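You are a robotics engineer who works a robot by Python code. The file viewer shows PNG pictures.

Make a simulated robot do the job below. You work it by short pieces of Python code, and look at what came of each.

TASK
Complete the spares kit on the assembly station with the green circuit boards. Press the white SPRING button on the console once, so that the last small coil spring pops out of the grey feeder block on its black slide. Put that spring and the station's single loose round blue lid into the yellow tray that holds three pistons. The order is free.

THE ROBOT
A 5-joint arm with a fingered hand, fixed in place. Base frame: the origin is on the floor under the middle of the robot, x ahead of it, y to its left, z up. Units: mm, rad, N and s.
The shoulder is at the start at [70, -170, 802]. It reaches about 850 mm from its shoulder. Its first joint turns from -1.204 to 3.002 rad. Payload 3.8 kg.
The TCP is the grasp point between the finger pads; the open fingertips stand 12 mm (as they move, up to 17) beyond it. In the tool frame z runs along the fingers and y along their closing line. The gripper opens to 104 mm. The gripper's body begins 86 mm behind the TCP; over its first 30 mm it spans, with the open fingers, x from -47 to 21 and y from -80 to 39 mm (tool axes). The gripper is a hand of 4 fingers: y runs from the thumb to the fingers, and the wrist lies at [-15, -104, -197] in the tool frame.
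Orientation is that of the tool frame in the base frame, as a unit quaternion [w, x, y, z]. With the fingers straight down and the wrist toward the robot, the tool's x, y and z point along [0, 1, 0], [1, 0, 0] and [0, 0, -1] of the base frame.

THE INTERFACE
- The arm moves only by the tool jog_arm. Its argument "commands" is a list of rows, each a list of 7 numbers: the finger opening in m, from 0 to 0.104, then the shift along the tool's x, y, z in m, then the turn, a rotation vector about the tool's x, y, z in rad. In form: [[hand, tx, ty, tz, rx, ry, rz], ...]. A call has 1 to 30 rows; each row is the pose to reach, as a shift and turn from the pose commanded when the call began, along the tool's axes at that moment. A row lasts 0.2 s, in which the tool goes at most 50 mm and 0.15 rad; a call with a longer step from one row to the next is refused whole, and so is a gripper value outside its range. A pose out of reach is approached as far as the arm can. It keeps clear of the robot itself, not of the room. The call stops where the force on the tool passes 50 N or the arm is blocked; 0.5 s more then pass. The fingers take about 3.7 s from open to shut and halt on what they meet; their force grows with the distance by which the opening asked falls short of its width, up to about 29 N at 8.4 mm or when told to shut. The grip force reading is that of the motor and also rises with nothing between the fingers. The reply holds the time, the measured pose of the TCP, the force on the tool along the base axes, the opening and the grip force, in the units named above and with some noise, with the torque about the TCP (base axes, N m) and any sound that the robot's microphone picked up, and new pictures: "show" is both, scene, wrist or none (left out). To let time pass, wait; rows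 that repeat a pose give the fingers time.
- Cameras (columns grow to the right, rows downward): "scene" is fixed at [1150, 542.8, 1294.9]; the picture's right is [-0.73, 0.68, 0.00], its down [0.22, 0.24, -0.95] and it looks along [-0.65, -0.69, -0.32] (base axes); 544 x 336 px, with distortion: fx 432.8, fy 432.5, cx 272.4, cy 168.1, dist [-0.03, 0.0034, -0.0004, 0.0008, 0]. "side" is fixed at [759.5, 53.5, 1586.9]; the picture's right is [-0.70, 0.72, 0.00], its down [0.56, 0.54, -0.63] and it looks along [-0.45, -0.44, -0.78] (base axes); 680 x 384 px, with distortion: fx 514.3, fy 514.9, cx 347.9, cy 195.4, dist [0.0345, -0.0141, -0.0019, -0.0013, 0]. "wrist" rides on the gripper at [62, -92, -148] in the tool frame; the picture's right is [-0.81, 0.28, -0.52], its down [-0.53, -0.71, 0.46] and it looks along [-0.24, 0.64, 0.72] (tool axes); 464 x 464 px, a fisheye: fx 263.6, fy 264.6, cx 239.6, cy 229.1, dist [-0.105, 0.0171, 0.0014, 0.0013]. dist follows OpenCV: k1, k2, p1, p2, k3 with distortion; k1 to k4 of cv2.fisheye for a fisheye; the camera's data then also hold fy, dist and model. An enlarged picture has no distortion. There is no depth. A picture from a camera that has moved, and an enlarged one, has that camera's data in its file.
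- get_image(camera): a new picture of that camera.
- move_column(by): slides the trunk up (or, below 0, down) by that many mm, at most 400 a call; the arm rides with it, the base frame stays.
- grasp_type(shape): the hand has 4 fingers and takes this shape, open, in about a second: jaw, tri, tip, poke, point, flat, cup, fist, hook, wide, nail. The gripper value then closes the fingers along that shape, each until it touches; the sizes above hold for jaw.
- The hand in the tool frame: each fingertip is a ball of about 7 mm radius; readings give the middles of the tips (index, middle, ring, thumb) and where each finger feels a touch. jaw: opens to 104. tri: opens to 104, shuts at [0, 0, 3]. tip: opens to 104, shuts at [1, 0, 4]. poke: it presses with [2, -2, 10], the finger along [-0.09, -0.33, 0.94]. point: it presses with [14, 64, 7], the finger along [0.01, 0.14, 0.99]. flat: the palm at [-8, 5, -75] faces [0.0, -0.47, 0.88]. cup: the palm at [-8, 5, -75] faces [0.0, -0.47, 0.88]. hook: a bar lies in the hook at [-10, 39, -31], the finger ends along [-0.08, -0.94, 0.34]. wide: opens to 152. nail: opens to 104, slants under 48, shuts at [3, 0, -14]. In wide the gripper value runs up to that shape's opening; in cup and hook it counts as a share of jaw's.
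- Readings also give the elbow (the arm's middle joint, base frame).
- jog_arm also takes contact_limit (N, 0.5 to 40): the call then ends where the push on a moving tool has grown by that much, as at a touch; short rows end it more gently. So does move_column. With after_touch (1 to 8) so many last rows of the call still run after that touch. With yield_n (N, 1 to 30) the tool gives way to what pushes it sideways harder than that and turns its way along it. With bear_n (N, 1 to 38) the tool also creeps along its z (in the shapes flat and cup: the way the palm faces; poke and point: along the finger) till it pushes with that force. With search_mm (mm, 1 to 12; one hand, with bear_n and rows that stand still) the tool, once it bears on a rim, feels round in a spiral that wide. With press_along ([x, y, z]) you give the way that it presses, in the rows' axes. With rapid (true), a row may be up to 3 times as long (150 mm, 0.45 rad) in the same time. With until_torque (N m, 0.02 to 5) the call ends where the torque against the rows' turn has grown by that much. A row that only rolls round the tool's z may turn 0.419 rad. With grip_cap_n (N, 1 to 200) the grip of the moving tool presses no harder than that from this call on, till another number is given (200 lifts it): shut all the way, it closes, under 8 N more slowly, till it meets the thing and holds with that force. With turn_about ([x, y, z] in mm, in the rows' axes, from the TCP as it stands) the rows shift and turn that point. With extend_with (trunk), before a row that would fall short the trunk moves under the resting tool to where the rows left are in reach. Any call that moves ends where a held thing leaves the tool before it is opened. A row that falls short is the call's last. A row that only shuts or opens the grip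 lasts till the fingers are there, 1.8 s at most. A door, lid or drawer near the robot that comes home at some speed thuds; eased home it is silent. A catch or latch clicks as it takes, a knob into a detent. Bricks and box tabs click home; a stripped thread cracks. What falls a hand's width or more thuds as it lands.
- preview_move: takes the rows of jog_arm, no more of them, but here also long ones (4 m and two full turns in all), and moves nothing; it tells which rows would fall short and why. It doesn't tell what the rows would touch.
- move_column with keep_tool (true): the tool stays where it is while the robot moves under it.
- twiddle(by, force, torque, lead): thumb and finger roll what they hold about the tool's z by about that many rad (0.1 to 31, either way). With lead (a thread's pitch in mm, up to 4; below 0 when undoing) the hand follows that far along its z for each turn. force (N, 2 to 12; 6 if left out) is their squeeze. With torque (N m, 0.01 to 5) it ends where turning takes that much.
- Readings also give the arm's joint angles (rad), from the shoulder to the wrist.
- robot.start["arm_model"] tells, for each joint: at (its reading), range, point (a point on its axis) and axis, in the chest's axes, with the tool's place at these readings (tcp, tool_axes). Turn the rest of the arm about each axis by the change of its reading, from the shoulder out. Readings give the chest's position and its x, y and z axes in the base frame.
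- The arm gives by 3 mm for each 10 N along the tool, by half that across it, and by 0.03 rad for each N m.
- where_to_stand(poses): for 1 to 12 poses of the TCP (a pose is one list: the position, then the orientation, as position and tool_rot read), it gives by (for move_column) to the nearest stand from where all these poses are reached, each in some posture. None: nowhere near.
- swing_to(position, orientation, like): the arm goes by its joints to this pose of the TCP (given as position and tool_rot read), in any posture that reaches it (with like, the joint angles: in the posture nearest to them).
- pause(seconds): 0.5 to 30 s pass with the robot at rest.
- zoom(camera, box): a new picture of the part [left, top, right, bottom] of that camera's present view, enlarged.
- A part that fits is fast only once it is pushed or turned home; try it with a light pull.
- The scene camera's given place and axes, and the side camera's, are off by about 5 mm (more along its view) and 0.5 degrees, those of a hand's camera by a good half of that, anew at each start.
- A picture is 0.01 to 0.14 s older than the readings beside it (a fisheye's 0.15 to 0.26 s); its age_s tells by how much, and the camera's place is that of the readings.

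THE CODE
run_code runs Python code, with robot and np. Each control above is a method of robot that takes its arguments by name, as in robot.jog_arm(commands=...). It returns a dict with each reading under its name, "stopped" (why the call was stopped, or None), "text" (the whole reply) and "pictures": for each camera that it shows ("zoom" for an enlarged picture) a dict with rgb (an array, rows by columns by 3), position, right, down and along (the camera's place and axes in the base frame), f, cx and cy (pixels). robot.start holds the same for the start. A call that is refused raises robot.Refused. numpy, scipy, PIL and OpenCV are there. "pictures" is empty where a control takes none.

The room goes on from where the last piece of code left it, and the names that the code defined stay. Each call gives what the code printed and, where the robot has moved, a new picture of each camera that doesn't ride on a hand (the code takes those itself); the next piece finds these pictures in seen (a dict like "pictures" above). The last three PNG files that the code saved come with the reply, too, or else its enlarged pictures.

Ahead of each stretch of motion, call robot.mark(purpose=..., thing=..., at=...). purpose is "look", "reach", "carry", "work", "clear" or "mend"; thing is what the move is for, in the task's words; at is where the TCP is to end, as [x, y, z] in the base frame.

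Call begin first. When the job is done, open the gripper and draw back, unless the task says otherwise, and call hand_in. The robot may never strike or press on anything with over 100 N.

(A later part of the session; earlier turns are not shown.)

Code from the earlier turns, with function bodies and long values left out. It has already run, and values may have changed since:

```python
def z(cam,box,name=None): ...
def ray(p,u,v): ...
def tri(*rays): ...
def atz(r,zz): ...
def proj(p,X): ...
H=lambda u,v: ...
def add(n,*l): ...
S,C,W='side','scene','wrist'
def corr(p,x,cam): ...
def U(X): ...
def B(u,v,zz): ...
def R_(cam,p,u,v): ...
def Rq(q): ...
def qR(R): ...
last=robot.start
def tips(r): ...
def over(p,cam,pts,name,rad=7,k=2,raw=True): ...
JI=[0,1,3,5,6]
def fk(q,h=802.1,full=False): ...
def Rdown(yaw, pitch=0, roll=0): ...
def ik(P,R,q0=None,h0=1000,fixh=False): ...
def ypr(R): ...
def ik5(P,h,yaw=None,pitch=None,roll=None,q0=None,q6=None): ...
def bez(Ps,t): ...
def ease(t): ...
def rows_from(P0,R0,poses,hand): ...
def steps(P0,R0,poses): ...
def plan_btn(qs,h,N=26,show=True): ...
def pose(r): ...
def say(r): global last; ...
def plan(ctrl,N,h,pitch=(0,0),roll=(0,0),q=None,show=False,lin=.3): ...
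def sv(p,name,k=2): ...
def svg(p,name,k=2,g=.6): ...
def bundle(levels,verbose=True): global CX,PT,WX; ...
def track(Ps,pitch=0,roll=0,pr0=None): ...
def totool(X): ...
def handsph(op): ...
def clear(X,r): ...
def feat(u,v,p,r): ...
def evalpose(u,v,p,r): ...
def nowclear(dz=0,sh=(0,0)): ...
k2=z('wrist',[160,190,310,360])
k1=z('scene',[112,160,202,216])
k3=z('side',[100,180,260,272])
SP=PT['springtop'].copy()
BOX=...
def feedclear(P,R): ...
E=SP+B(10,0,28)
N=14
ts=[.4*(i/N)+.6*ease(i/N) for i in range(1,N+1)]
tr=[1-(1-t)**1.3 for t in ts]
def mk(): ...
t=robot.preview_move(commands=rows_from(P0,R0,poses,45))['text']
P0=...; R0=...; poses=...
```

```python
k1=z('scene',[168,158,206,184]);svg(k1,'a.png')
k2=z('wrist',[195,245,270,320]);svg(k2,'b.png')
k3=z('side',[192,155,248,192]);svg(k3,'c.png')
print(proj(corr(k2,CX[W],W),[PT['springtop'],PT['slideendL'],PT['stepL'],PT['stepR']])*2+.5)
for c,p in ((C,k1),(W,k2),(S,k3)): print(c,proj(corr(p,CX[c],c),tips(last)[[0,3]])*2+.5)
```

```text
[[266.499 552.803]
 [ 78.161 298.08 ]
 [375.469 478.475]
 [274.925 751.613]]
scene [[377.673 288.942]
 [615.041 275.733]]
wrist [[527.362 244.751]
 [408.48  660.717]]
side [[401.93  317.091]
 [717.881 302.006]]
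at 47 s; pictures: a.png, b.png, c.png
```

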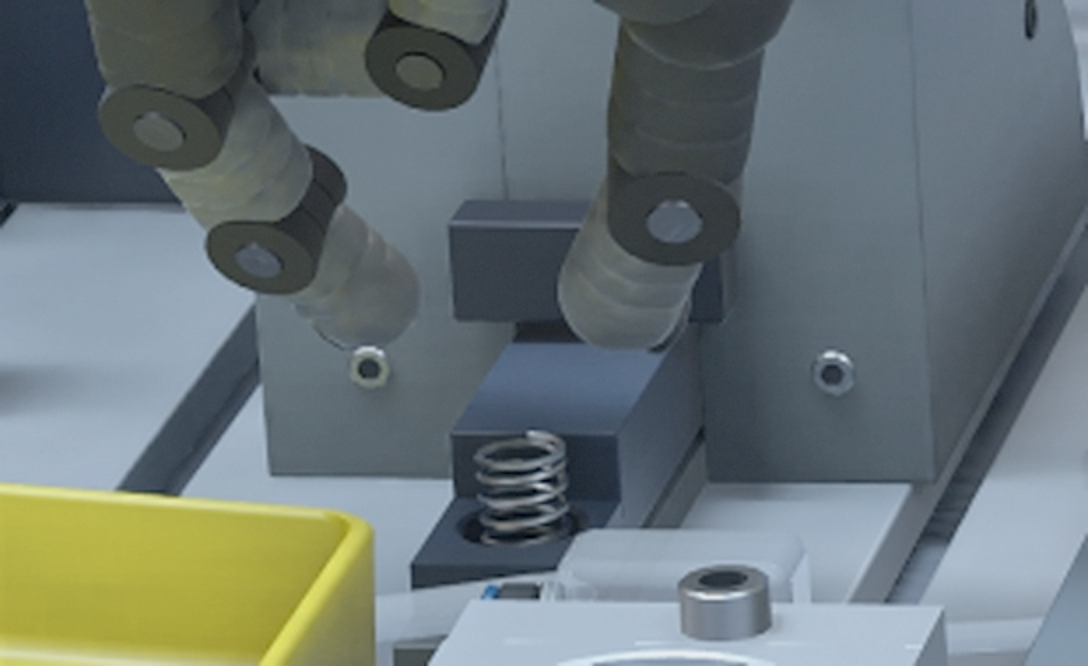

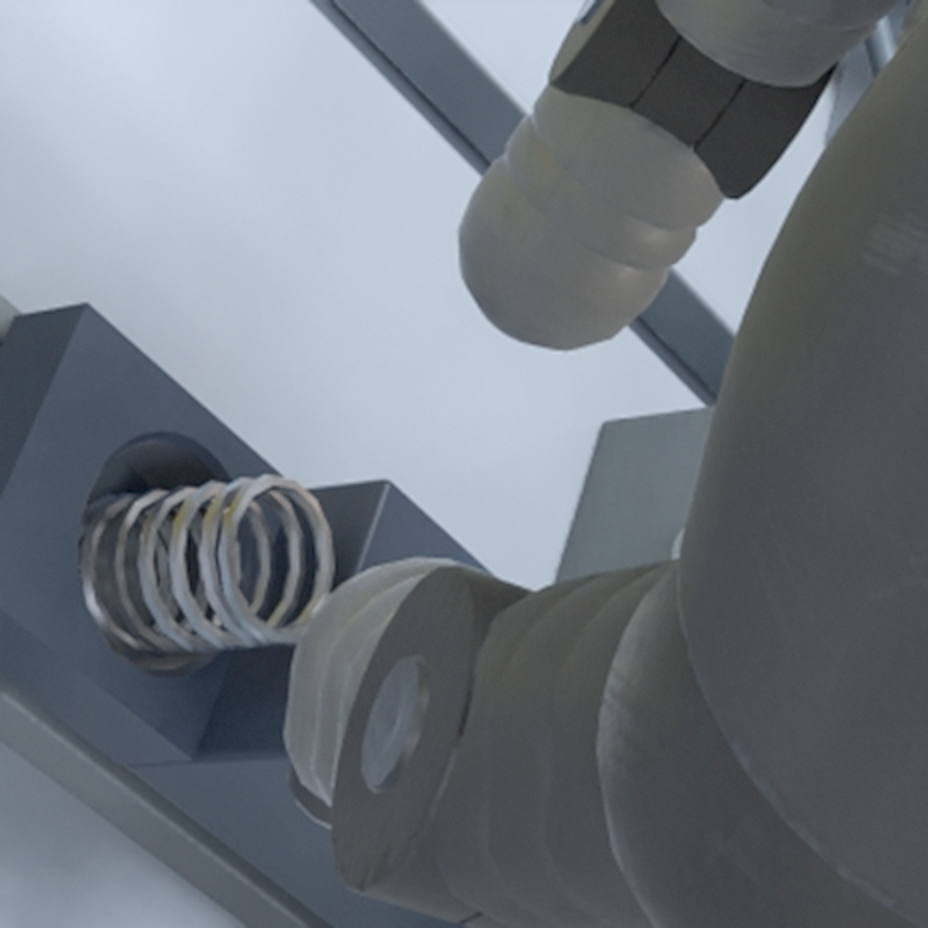

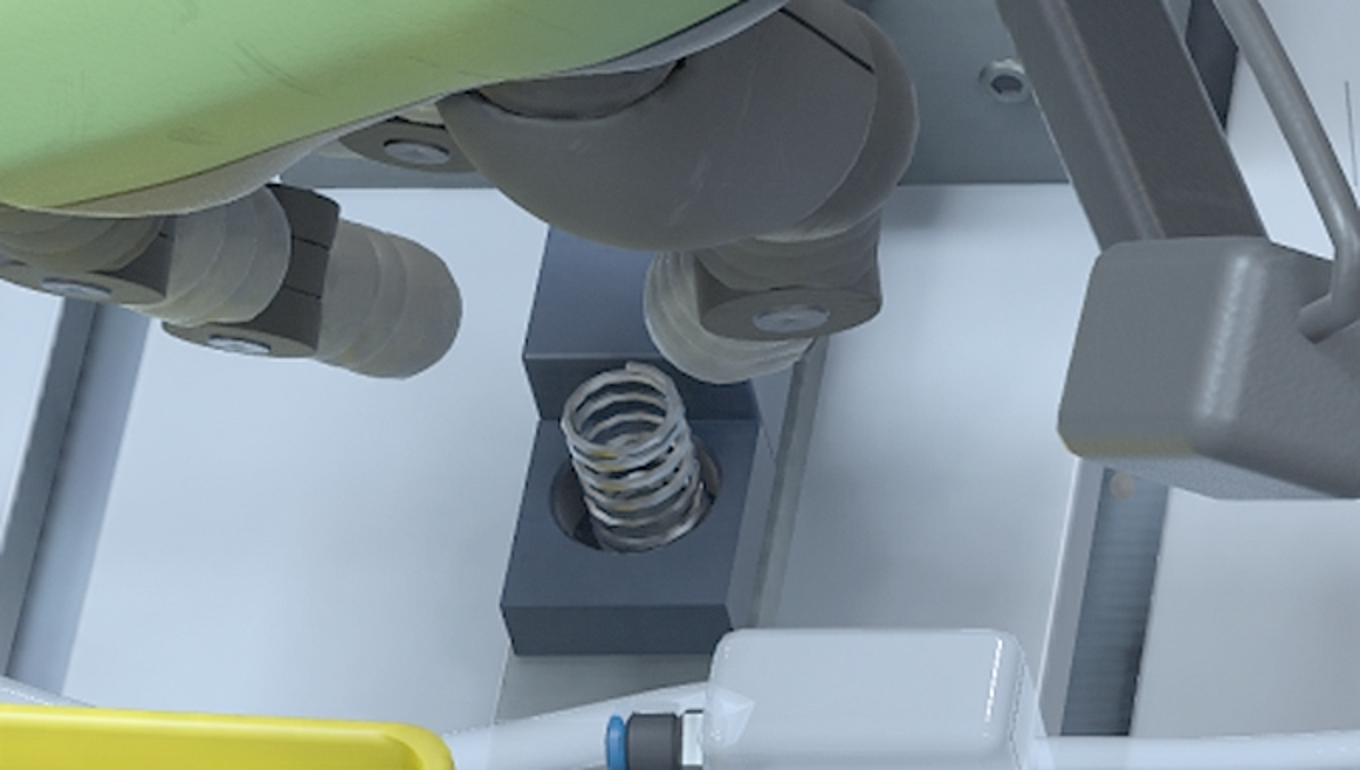

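```python
def T3(c=None,w=None,s=None,dw=(0,0)):
    l=[]
    if c: l.append(R_(C,k1,*H(*c)))
    if w: l.append(R_(W,k2,*H(w[0]+dw[0],w[1]+dw[1])))
    if s: l.append(R_(S,k3,*H(*s)))
    X,e=tri(*l);return U(X).round(1),e
dw=(-10.5,-3.5)
print('spring',T3((521,454),(276,560),(622,412),dw))
print('slideendL',T3((411,565),(88,303),(501,605),dw),U(PT['slideendL']))
print('stepL',T3((452,433),(387,481),(524,356),dw),U(PT['stepL']),U(PT['stepR']),U(PT['pocket']))
print('index',T3((366,293),(563,243),(392,307),dw),T3((366,293),None,(392,307)))
print('thumb',T3((616,291),(415,675),(722,306),dw),T3((616,291),None,(722,306)))
print('thumbJ',T3((674,221),(395,722),(791,320),dw))
print('px/mm',2*k1['f']/((SP-k1['position'])@k1['along']),2*k3['f']/((SP-k3['position'])@k3['along']),2*k2['f']/((tips(last)[[0,3]]-k2['position'])@k2['along']))
```

```text
spring (array([-123.3, -759.4,  801.4]), [0.1, 0.1, 0.0])
slideendL (array([-106.1, -770.3,  792.5]), [0.0, 0.0, 0.0]) [-105.997 -770.301  792.593]
stepL (array([-130.4, -770.1,  801.5]), [0.1, 0.1, 0.1]) [-130.503 -770.219  801.31 ] [-130.395 -748.499  801.283] [-120.591 -759.53   792.636]
index (array([-114.7, -775.7,  826.5]), [0.3, 0.6, 0.5]) (array([-114.9, -775.6,  826.1]), [0.3, 0.3])
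thumb (array([-114. , -743.6,  827.2]), [0.1, 0.4, 0.3]) (array([-113.8, -743.4,  827.2]), [0.0, 0.0])
thumbJ (array([ -99.5, -732.1,  841.7]), [0.0, 0.5, 0.5])
px/mm 7.78462709446224 10.244602368270082 [15.638 17.545]
at 47 s; pictures: none, as the robot has not moved
```

```python
P0,R0=pose(last);D=B(-8.4,.25,-27.2)
fr=np.array([.16,.33,.5,.66,.79,.89,.96,1])
P0,R0,poses=track([P0+D*f for f in fr],0,[-22.2+1.3*f for f in fr],pr0=(0,-22.2))
say(robot.jog_arm(commands=rows_from(P0,R0,poses,21),contact_limit=2))
print(U(tips(last)))
k1=z('scene',[168,158,206,184]);svg(k1,'a.png')
k2=z('wrist',[195,245,270,320]);svg(k2,'b.png')
k3=z('side',[192,155,248,192]);svg(k3,'c.png')
```

```text
end [-119.6 -759.2  804. ] [ 0.304  0.679  0.907 -0.919  0.555] [-45.3  -0.  -20.9] steps [4.84  0.004]
time: 49.0
position: [450.5, -621.5, 803.1]
tool_rot: [0.068, 0.911, 0.371, -0.167]
force: [0.4, -0.4, 0.4]
ft_torque: [0.02, -0.02, -0.04]
width: 18.4
grasp_force: 0.0
shape: tip
fingertips: [[0.9, 16.9, 4.0], [-8.5, -3.9, -47.0], [-24.9, -7.2, -56.2], [-0.1, -18.9, 2.6]]
joint angles: [0.3, 0.679, 0.0, 0.906, 0.0, -0.918, 0.562]
elbow: [176.1, -383.1, 1078.9]
joints allow a turn about the tool's z of: [0.0, 0.0]
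trunk travel left (down, up): [-775.0, 165.0]
chest position: [0.9, -0.2, 1322.3]
chest axes: [[1.0, 0.0, -0.0002], [0.0, 1.0, 0.0003], [0.0002, -0.0003, 1.0]]
uvz [-120.9 -758.   803.1] ypr [-45.7   0.  -20.8]
[[-121.694 -774.91   799.041]
 [-112.146 -754.224  850.059]
 [-124.176 -750.78   864.478]
 [-121.705 -739.108  800.705]]
at 49 s; pictures: scene, side, a.png, b.png, c.png
```

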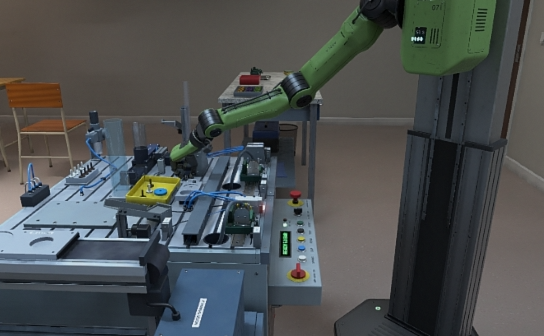

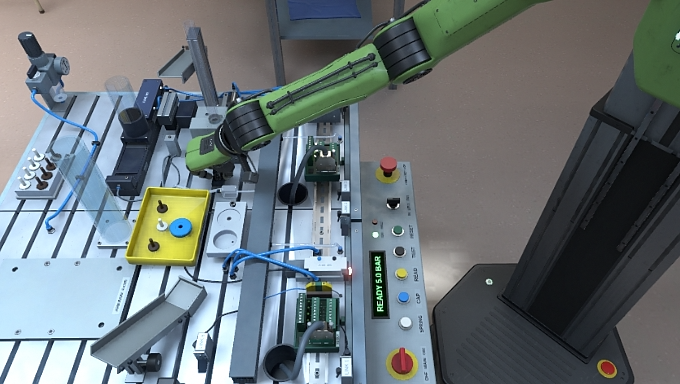

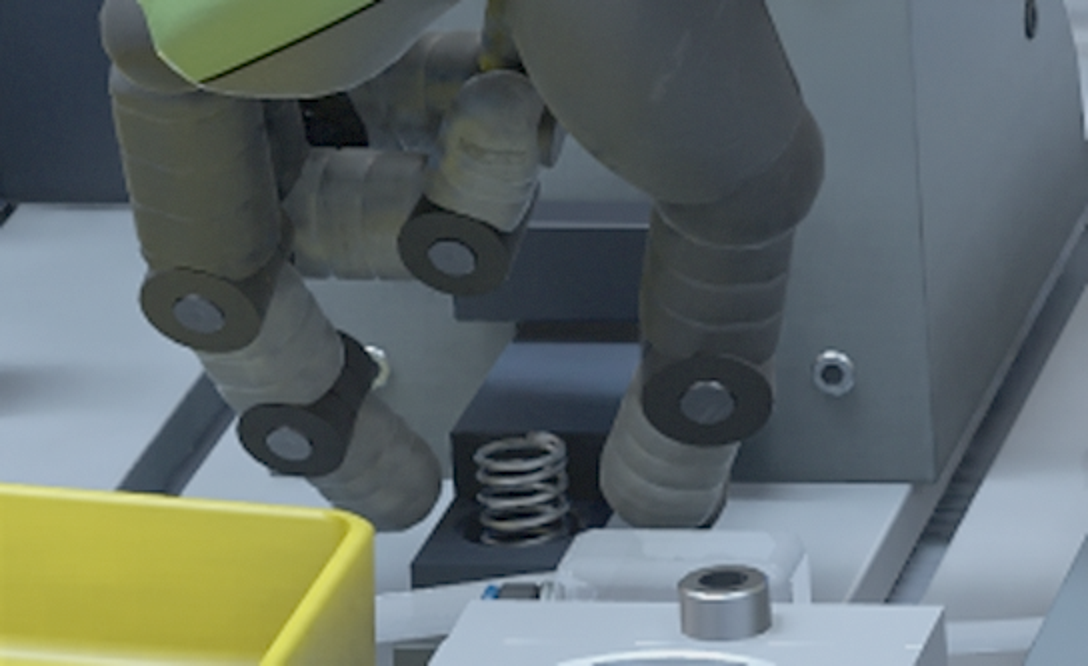

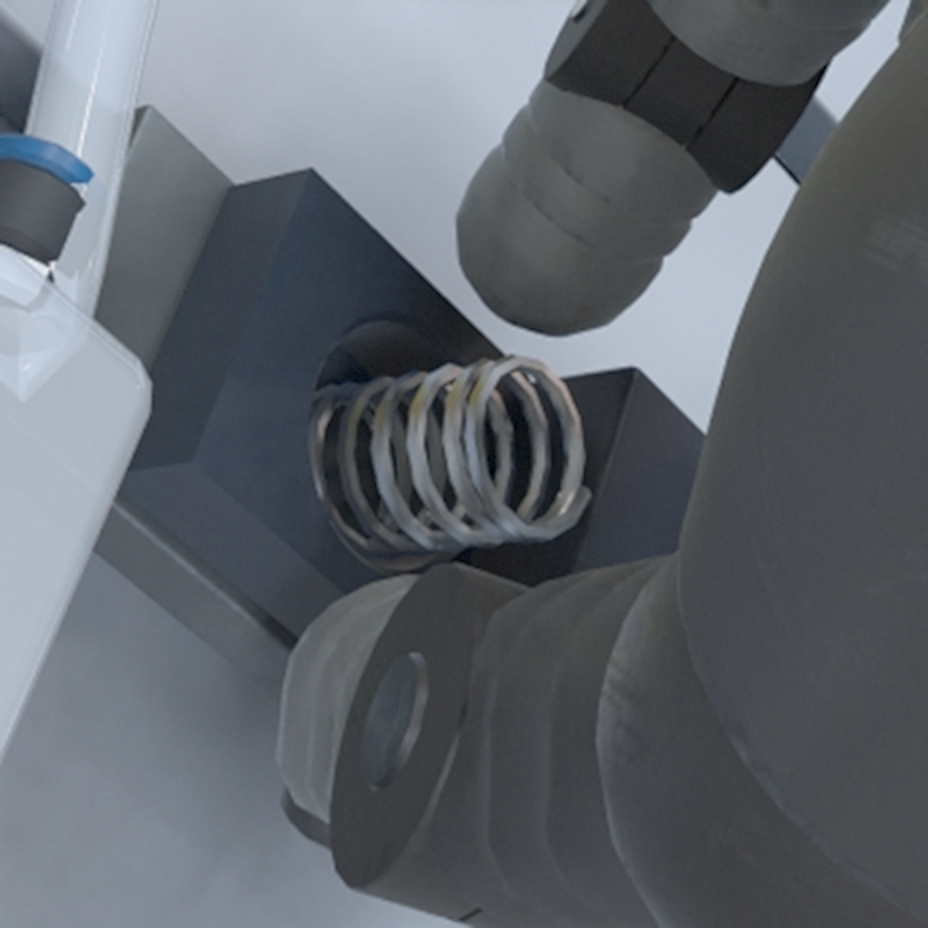

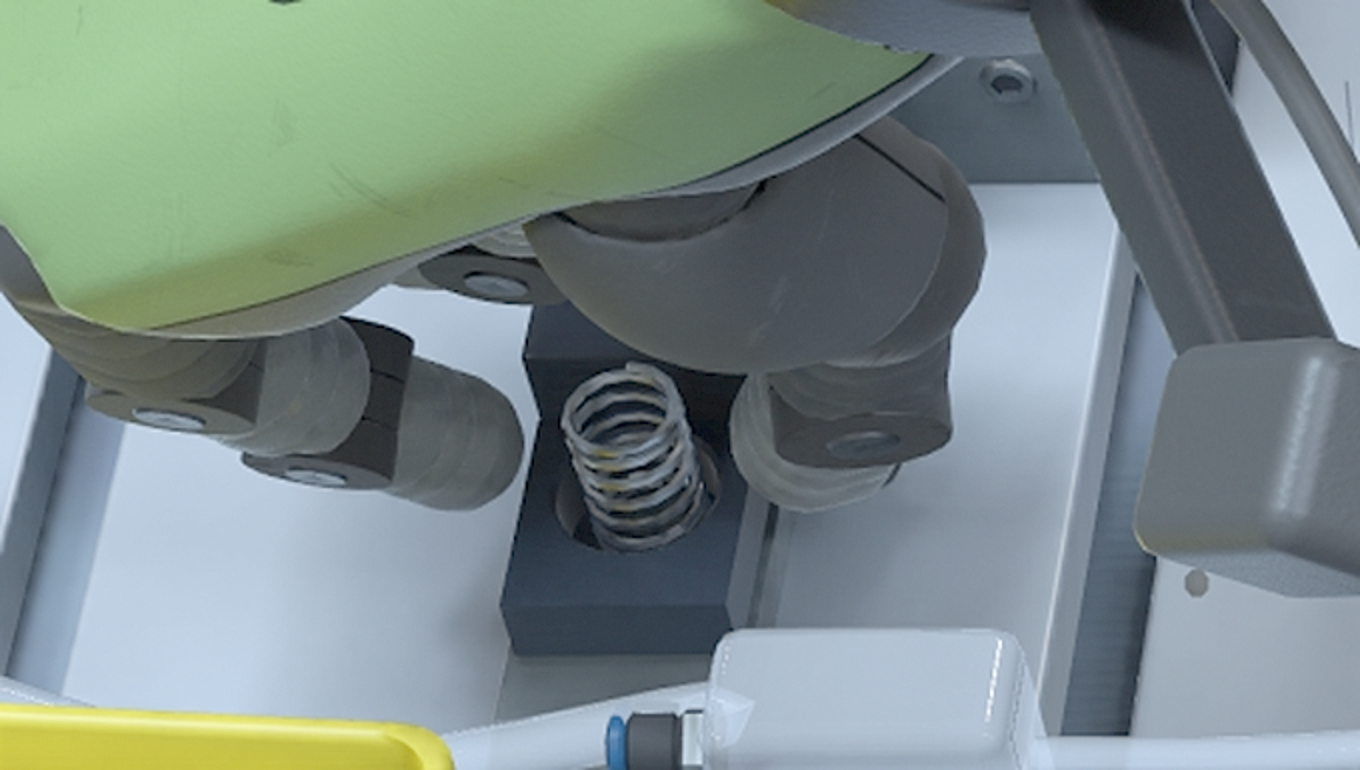

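```python
pp=proj(corr(k2,CX[W],W),[PT['slideendL'],PT['stepL']])*2+.5
dw=(pp-np.array([(311,168),(636,368)])).mean(0);print(dw)
sp=T3((521,454),(526,447),(622,412),dw);ix=T3((388,478),(559,229),(456,440),dw);th=T3((657,473),(410,690),(807,436),dw)
print(sp,ix,th,T3((707,402),(394,720),(864,445),dw))
m=(ix[0]+th[0])/2;print(m-sp[0])
if abs(m[0]-sp[0][0]-.3)<.9 and abs(m[1]-sp[0][1])<1.2 and -3.6<m[2]-sp[0][2]<-1.2:
    say(robot.jog_arm(commands=[[0,0,0,0,0,0,0]]*2,grip_cap_n=4))
    k1=z('scene',[168,158,206,184]);svg(k1,'a.png')
    k2=z('wrist',[195,245,270,320]);svg(k2,'b.png')
    k3=z('side',[192,155,248,192]);svg(k3,'c.png')
```

```text
[ 5.924 -0.082]
(array([-123.3, -759.4,  801.4]), [0.1, 0.1, 0.0]) (array([-122.8, -776.6,  798.1]), [0.2, 0.2, 0.3]) (array([-121.6, -741.6,  799.7]), [0.1, 0.2, 0.2]) (array([-107.5, -731.1,  814.6]), [0.2, 0.3, 0.2])
[ 1.1  0.3 -2.5]
time: 50.7
position: [452.0, -619.8, 803.3]
tool_rot: [0.068, 0.911, 0.372, -0.166]
force: [0.0, 1.7, 2.8]
mean force: [-0.06, 0.88, 1.7]
ft_torque: [-0.02, 0.01, 0.01]
width: 4.5
grasp_force: 4.5
shape: tip
fingertips: [[1.4, 11.4, 3.8], [-7.8, -3.1, -52.9], [-25.0, -6.5, -61.5], [-0.8, -11.9, 4.3]]
touch: [[0.8, 8.1, 6.2], -, -, [-0.8, -5.5, 5.4]]
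joint angles: [0.302, 0.679, 0.0, 0.906, 0.0, -0.92, 0.562]
elbow: [176.1, -383.1, 1078.9]
joints allow a turn about the tool's z of: [0.0, 0.0]
trunk travel left (down, up): [-775.0, 165.0]
chest position: [-0.3, 0.0, 1324.0]
chest axes: [[1.0, 0.0, 0.0002], [0.0, 1.0, -0.0002], [-0.0002, 0.0002, 1.0]]
uvz [-118.7 -757.9  803.3] ypr [-45.6  -0.  -20.7]
at 51 s; pictures: scene, side, a.png, b.png, c.png
```

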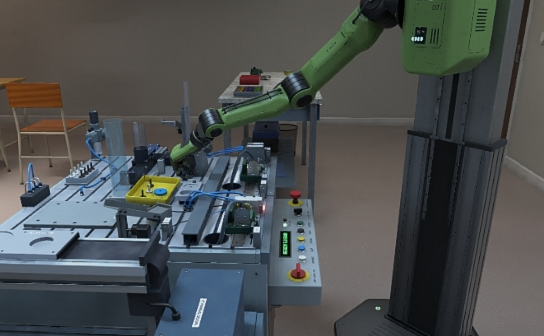

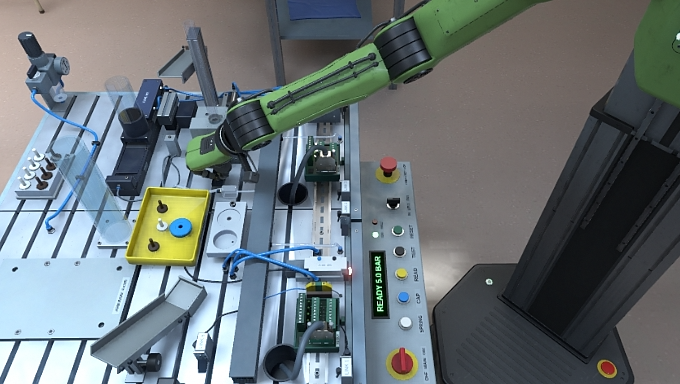

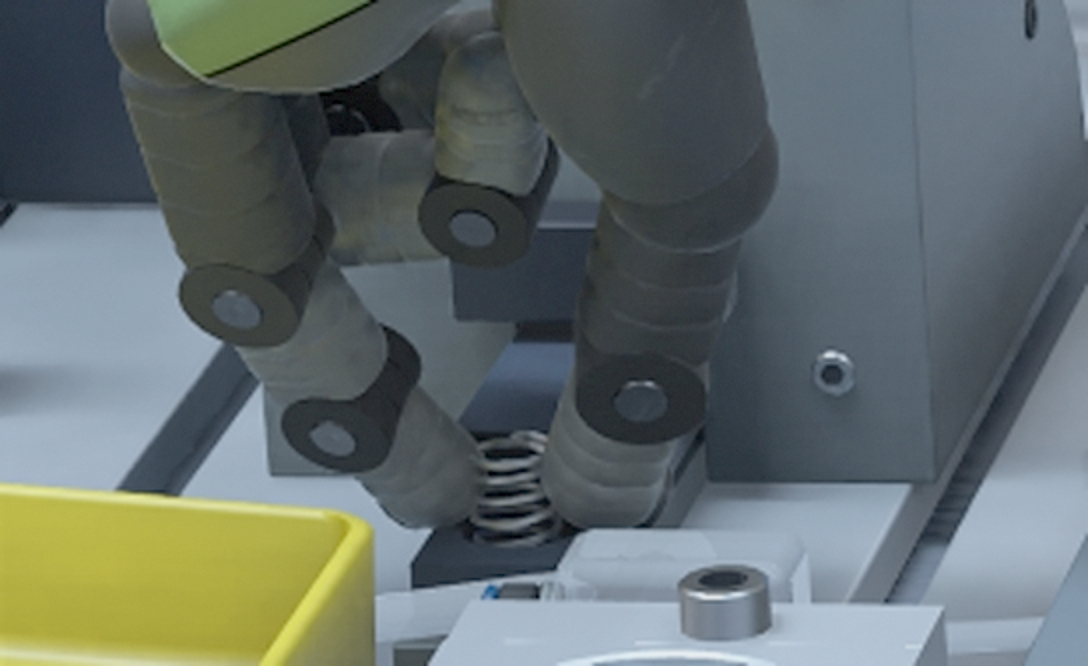

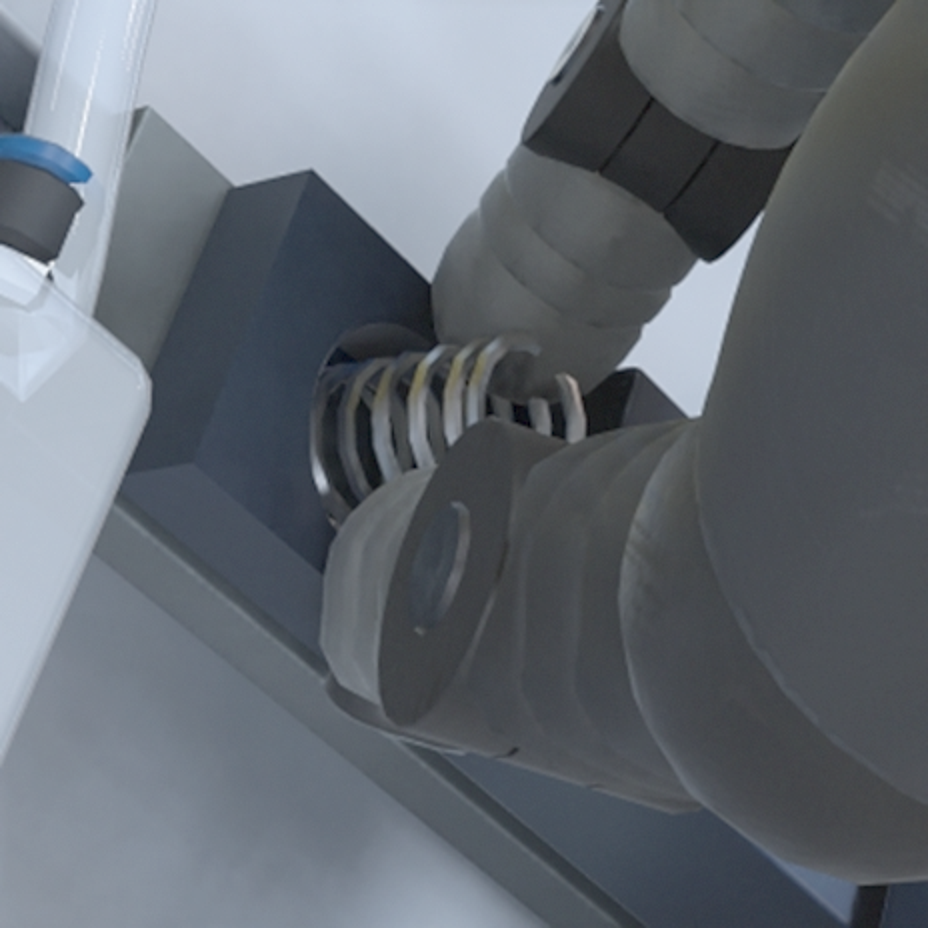

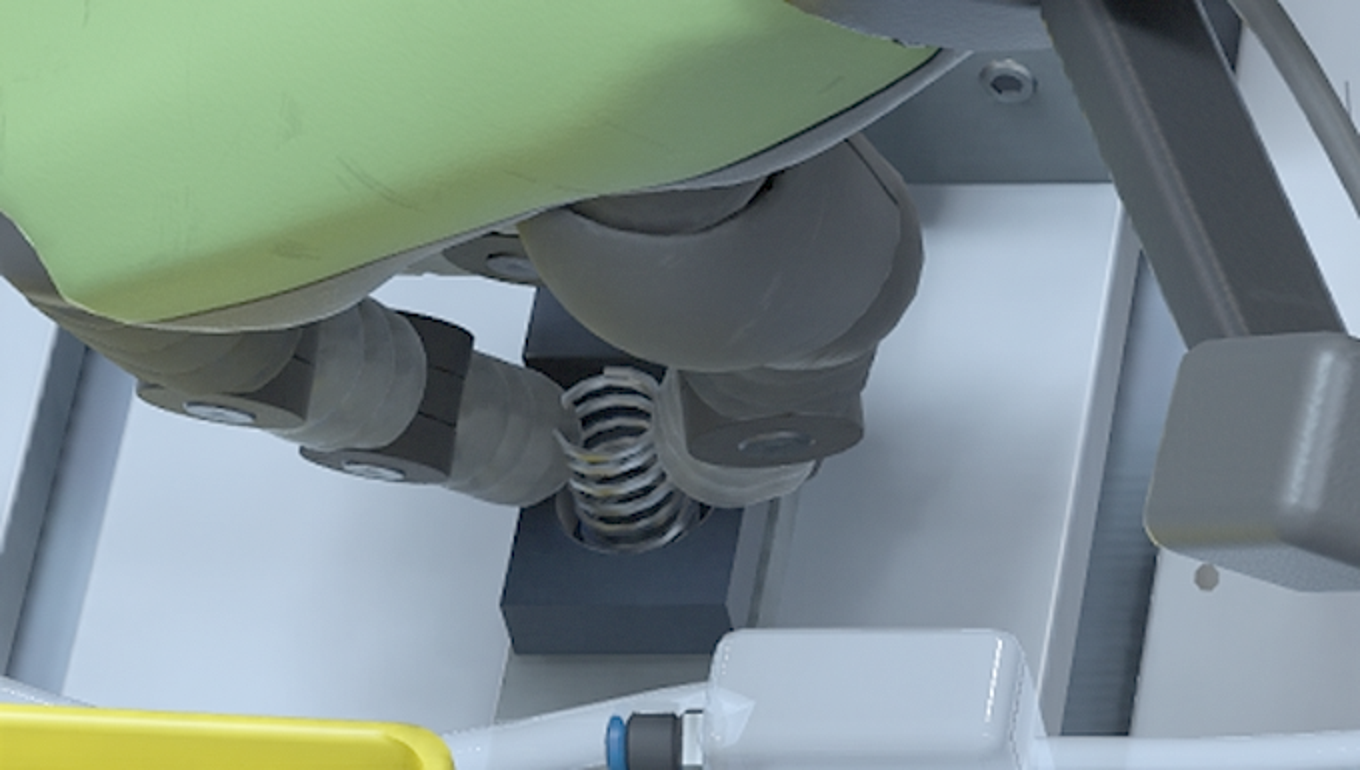

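```python
PS=B(-40,-803,814)
robot.mark(purpose='carry',thing='small coil spring',at=[float(v) for v in PS])
P0,R0=pose(last)
P0,R0,poses=track([P0+[0,0,d] for d in (3,8,15,23)],0,-20.9)
say(robot.jog_arm(commands=rows_from(P0,R0,poses,0)))
k1=z('scene',[168,158,206,184]);svg(k1,'a.png')
k2=z('wrist',[195,245,270,320]);svg(k2,'b.png')
k3=z('side',[192,155,248,192]);svg(k3,'c.png')
```

```text
end [-118.7 -757.9  826.3] [ 0.299  0.697  0.986 -1.033  0.605] [-48.9   0.  -20.9] steps [8.    0.025]
time: 52.0
position: [451.6, -621.0, 826.3]
tool_rot: [0.061, 0.924, 0.338, -0.169]
force: [0.5, -0.1, 0.0]
ft_torque: [0.01, -0.02, -0.01]
width: 4.6
grasp_force: 4.6
shape: tip
fingertips: [[1.4, 11.4, 3.8], [-8.1, -3.8, -54.4], [-25.2, -6.4, -63.4], [0.3, -9.8, 2.8]]
touch: [[0.6, 7.1, 4.4], -, -, [-1.6, -3.3, 3.9]]
joint angles: [0.302, 0.698, 0.0, 0.979, 0.0, -1.038, 0.614]
elbow: [177.7, -388.1, 1081.7]
joints allow a turn about the tool's z of: [0.0, 0.0]
trunk travel left (down, up): [-775.0, 165.0]
chest position: [-0.1, -0.5, 1324.0]
chest axes: [[1.0, -0.0001, 0.0], [0.0001, 1.0, 0.0002], [0.0, -0.0002, 1.0]]
uvz [-119.8 -758.4  826.3] ypr [-49.8   0.1 -20.7]
at 52 s; pictures: scene, side, a.png, b.png, c.png
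```

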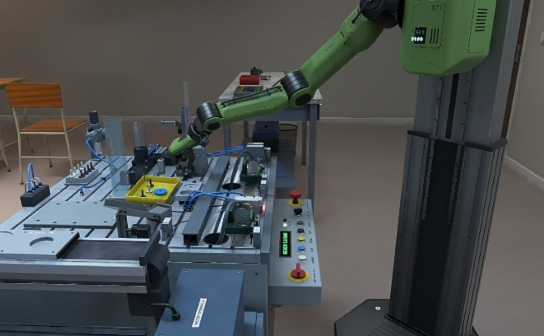

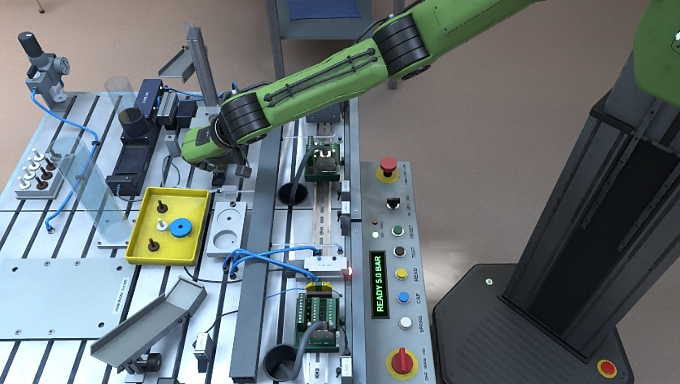

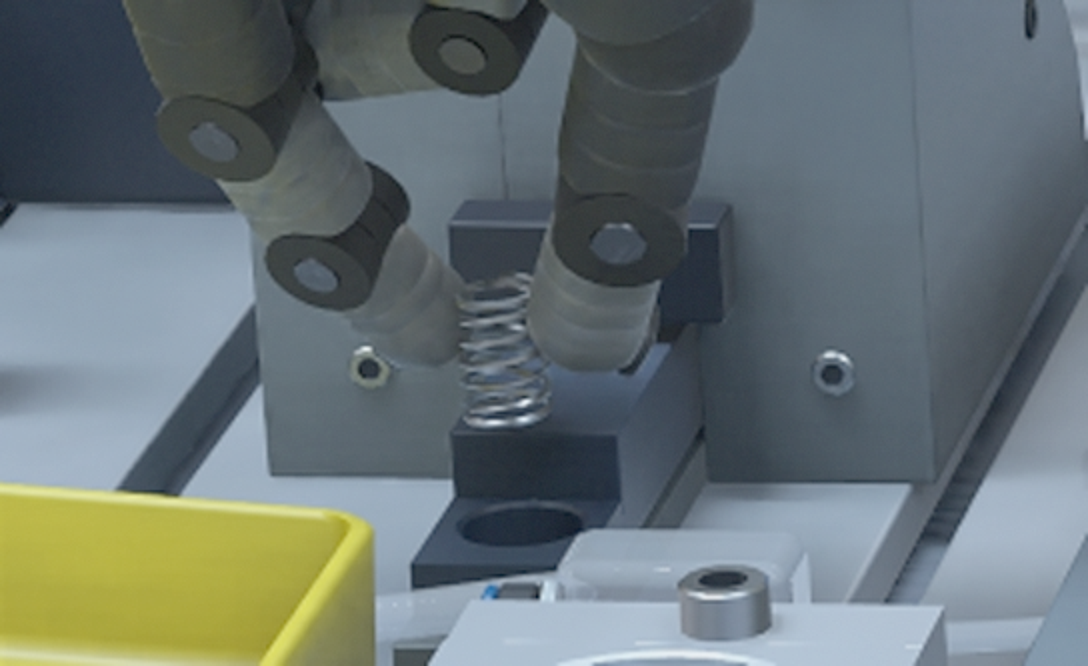

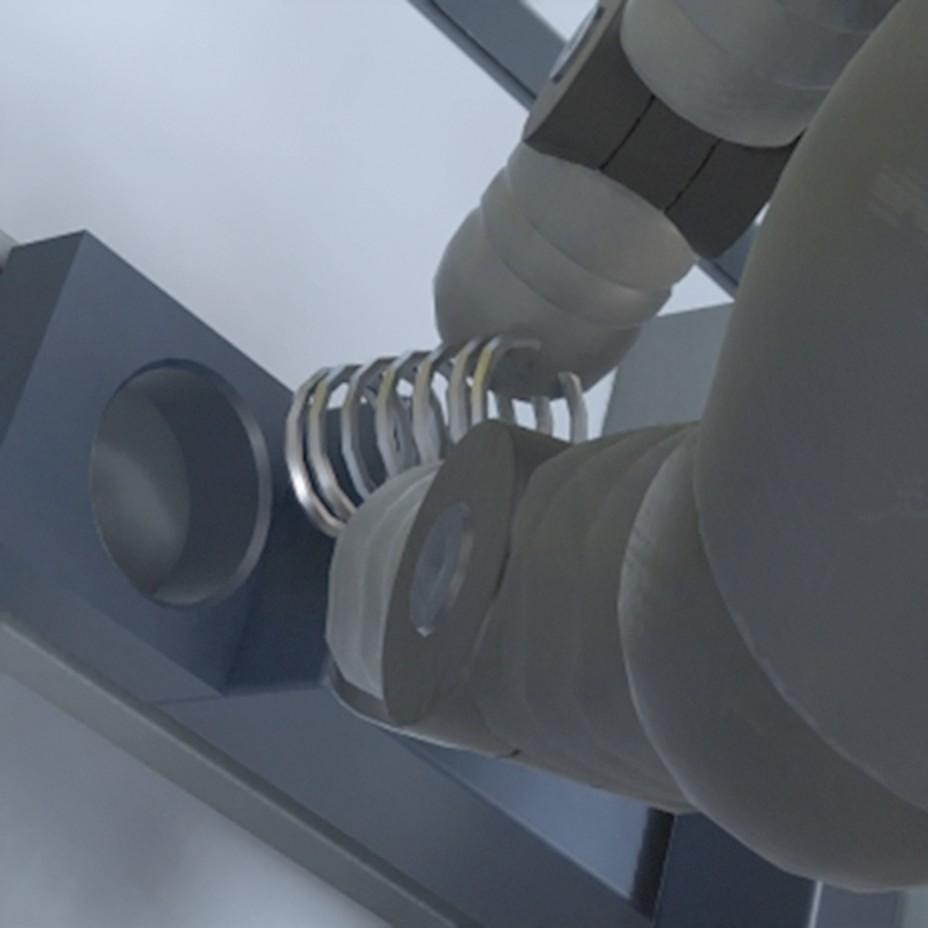

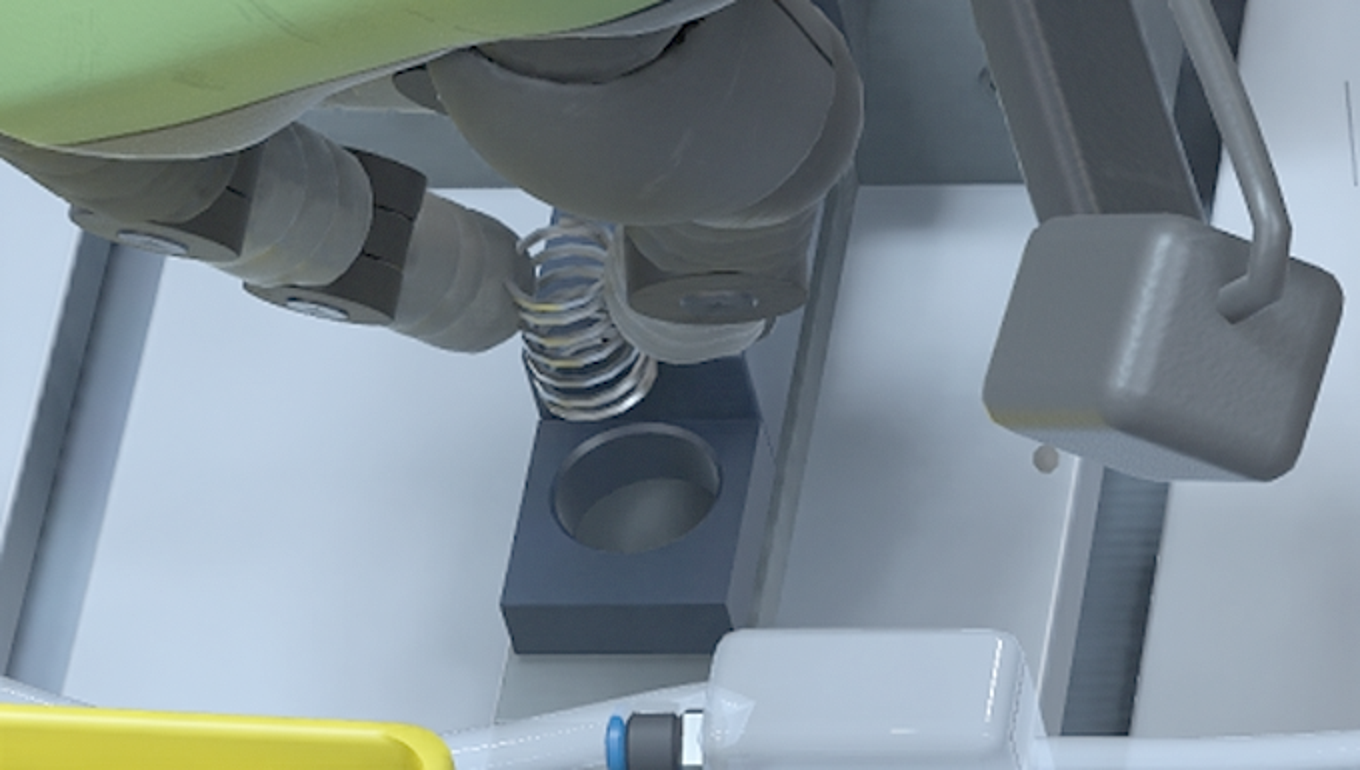

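```python
P0,R0=pose(last);E=B(-36,-802,822);N=12
ts=[.5*(i/N)+.5*ease(i/N) for i in range(1,N+1)]
Ps=[bez([P0,P0+B(12,-6,28),E+B(-8,4,42),E],t) for t in ts];print(U(np.array(Ps)).round())
P0,R0,poses=track(Ps,0,-20.9)
rows=rows_from(P0,R0,poses,0)
t=robot.preview_move(commands=rows)['text'];print(t)
if t.startswith('every row'):
    say(robot.jog_arm(commands=rows))
    k1=z('scene',[148,172,186,196]);svg(k1,'a.png',g=.8)
    k2=z('wrist',[185,230,275,320]);svg(k2,'b.png',g=.8)
    k3=z('side',[155,190,215,226]);svg(k3,'c.png',g=.8)
```

```text
[[-118. -760.  830.]
 [-113. -762.  836.]
 [-107. -765.  841.]
 [ -98. -770.  846.]
 [ -88. -775.  849.]
 [ -76. -781.  850.]
 [ -65. -787.  850.]
 [ -55. -792.  847.]
 [ -47. -796.  841.]
 [ -41. -799.  835.]
 [ -38. -801.  828.]
 [ -36. -802.  822.]]
end [ -36. -802.  822.] [ 0.557  0.587  0.674 -0.753  0.218] [-30.7  -0.  -20.9] steps [12.96   0.046]
every row is in reach
fingertips at the last pose, as now bent (base frame): [[552.0, -599.0, 818.0], [545.0, -581.0, 876.0], [536.0, -590.0, 890.0], [533.0, -588.0, 819.0]]
time: 54.8
position: [541.1, -593.1, 822.8]
tool_rot: [0.087, 0.856, 0.484, -0.158]
force: [-0.2, 0.8, 0.7]
ft_torque: [0.02, 0.03, -0.02]
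width: 3.9
grasp_force: 4.1
shape: tip
fingertips: [[1.4, 11.4, 3.8], [-8.1, -3.8, -54.4], [-25.2, -6.4, -63.4], [0.3, -9.9, 3.6]]
touch: [[0.9, 7.7, 3.8], -, -, [-0.2, -4.7, 4.9]]
joint angles: [0.559, 0.588, 0.0, 0.677, 0.0, -0.764, 0.223]
elbow: [242.4, -360.9, 1098.0]
joints allow a turn about the tool's z of: [0.0, 0.0]
trunk travel left (down, up): [-775.0, 165.0]
chest position: [-0.0, -0.5, 1324.0]
chest axes: [[1.0, 0.0, -0.0001], [0.0, 1.0, 0.0002], [0.0001, -0.0002, 1.0]]
uvz [ -36.8 -802.   822.8] ypr [-31.1   0.2 -20.8]
at 55 s; pictures: scene, side, a.png, b.png, c.png
```

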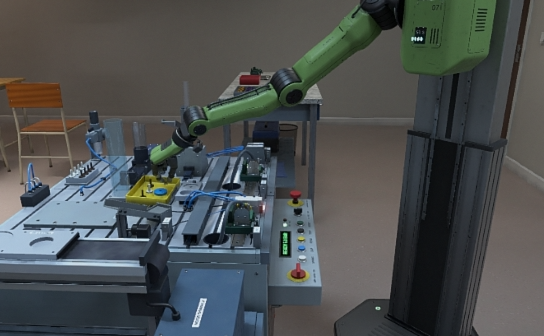

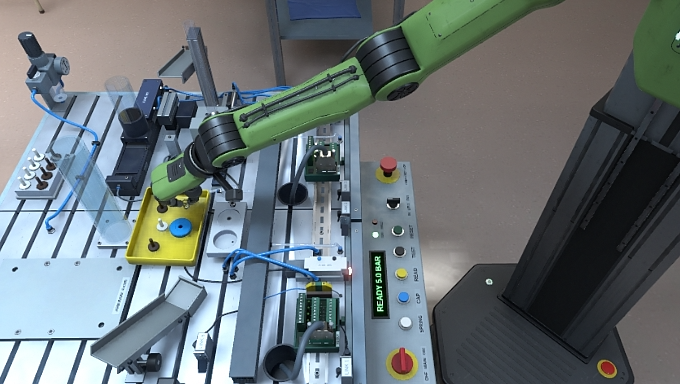

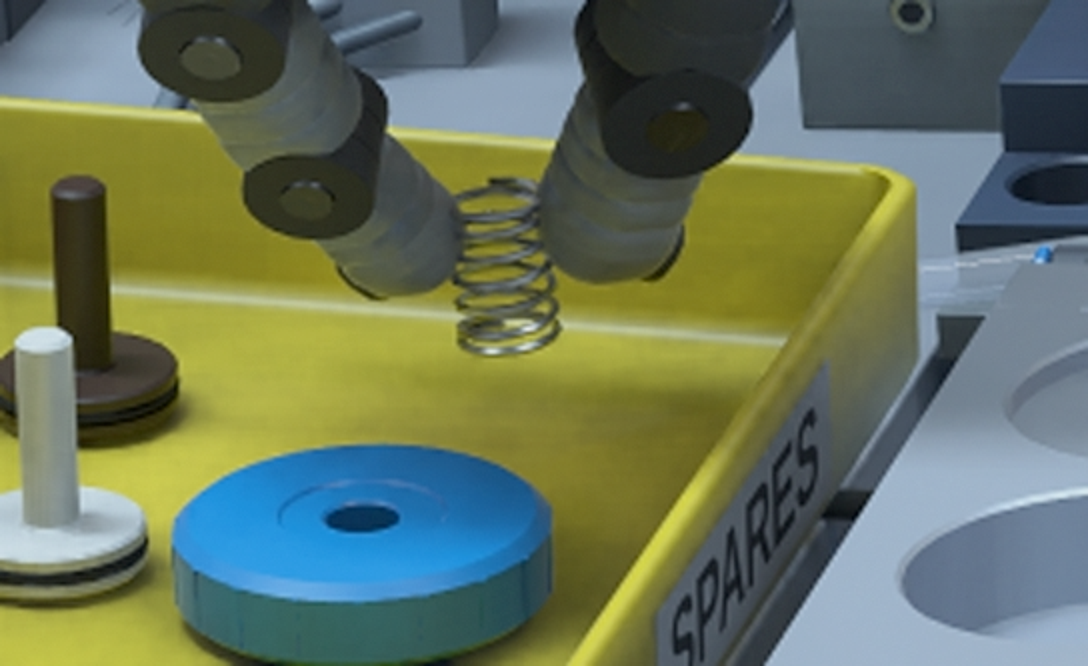

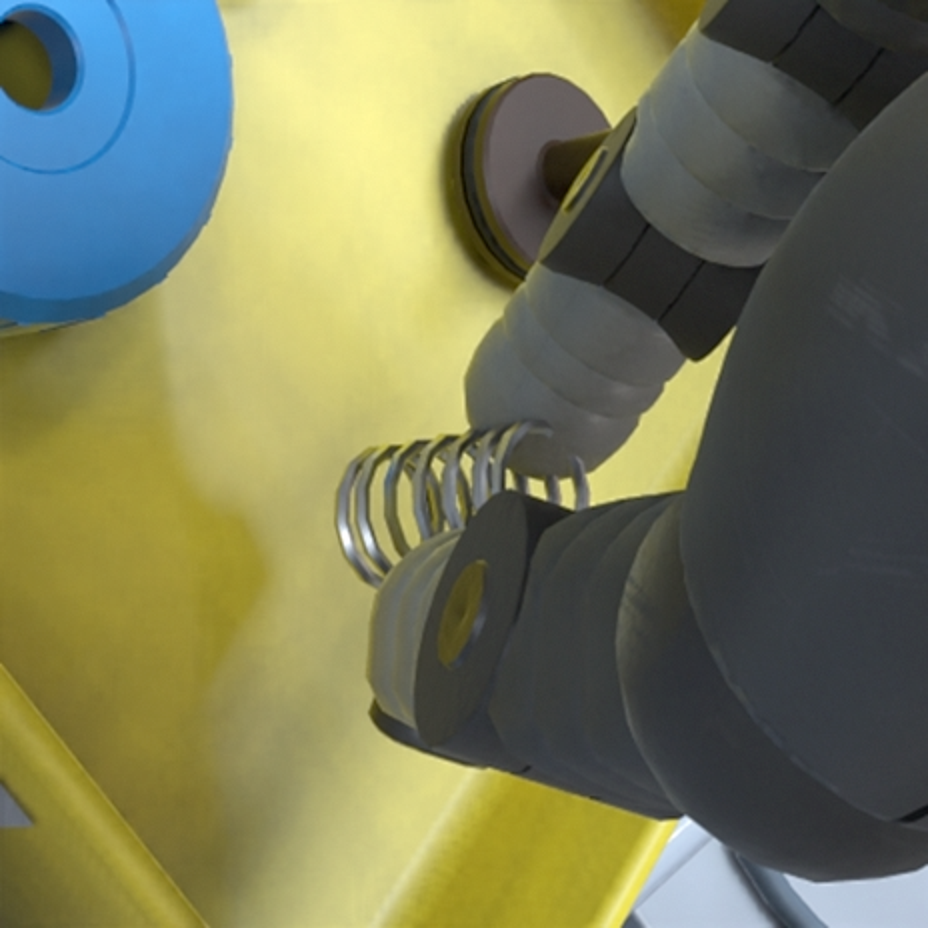

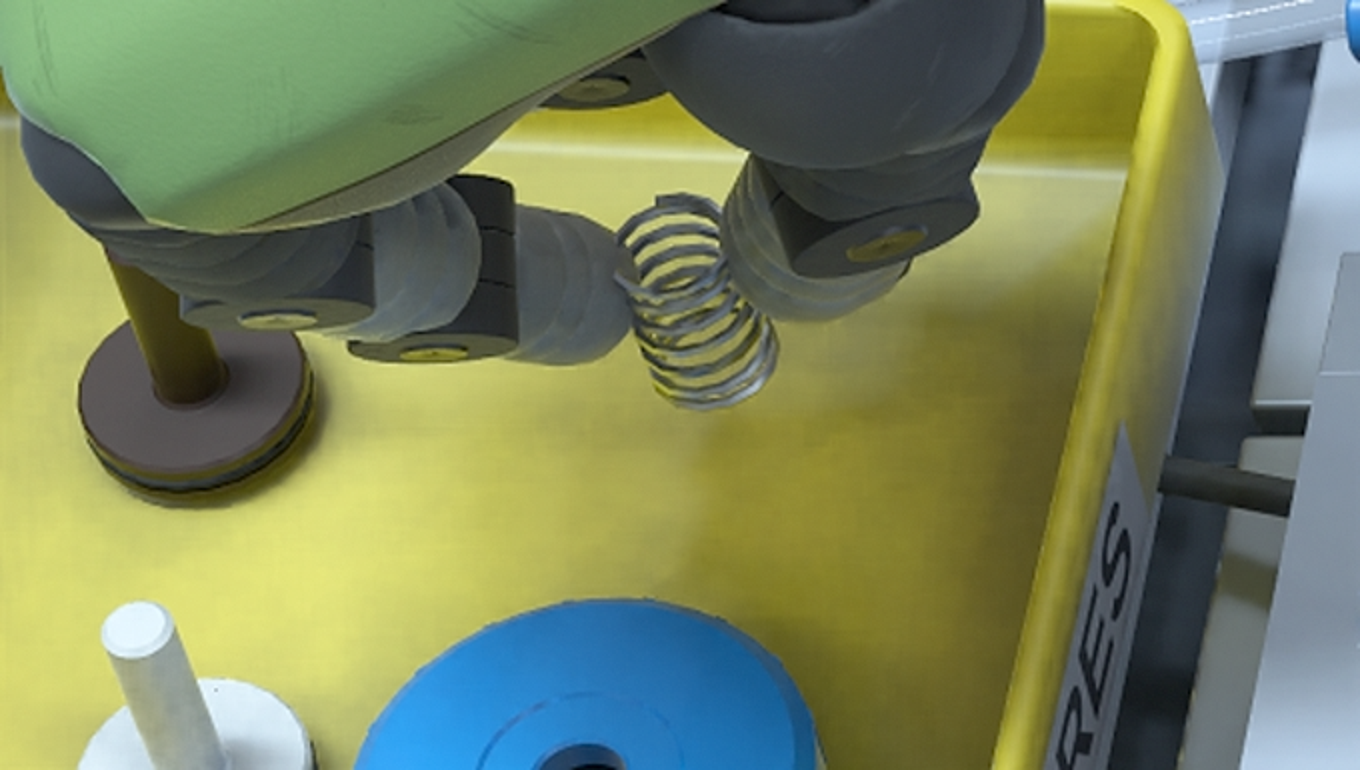

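```python
print('bottom',T3((509,336),None,(713,359)),'top',T3((499,199),None,(677,246)))
print('p2top',T3((44,340),None,(137,629)),U(PT['p2']))
kk=z('side',[155,210,215,246]);sv(kk,'c.png')
print('lid ring far edge',T3((361,479),None,(590,692)))
print('wrist',T3((509,336),(386,519),(713,359)))
```

```text
bottom (array([ -38.5, -804.3,  804.2]), [0.2, 0.2]) top (array([ -38.4, -803.8,  820.7]), [0.1, 0.1])
p2top (array([   2.7, -842.8,  819.2]), [0.0, 0.0]) [   2.666 -842.792  819.31 ]
lid ring far edge (array([  -4. , -810.6,  800.6]), [0.9, 0.9])
wrist (array([ -37.9, -804.4,  805. ]), [0.7, 0.8, 0.2])
at 55 s; pictures: c.png
```

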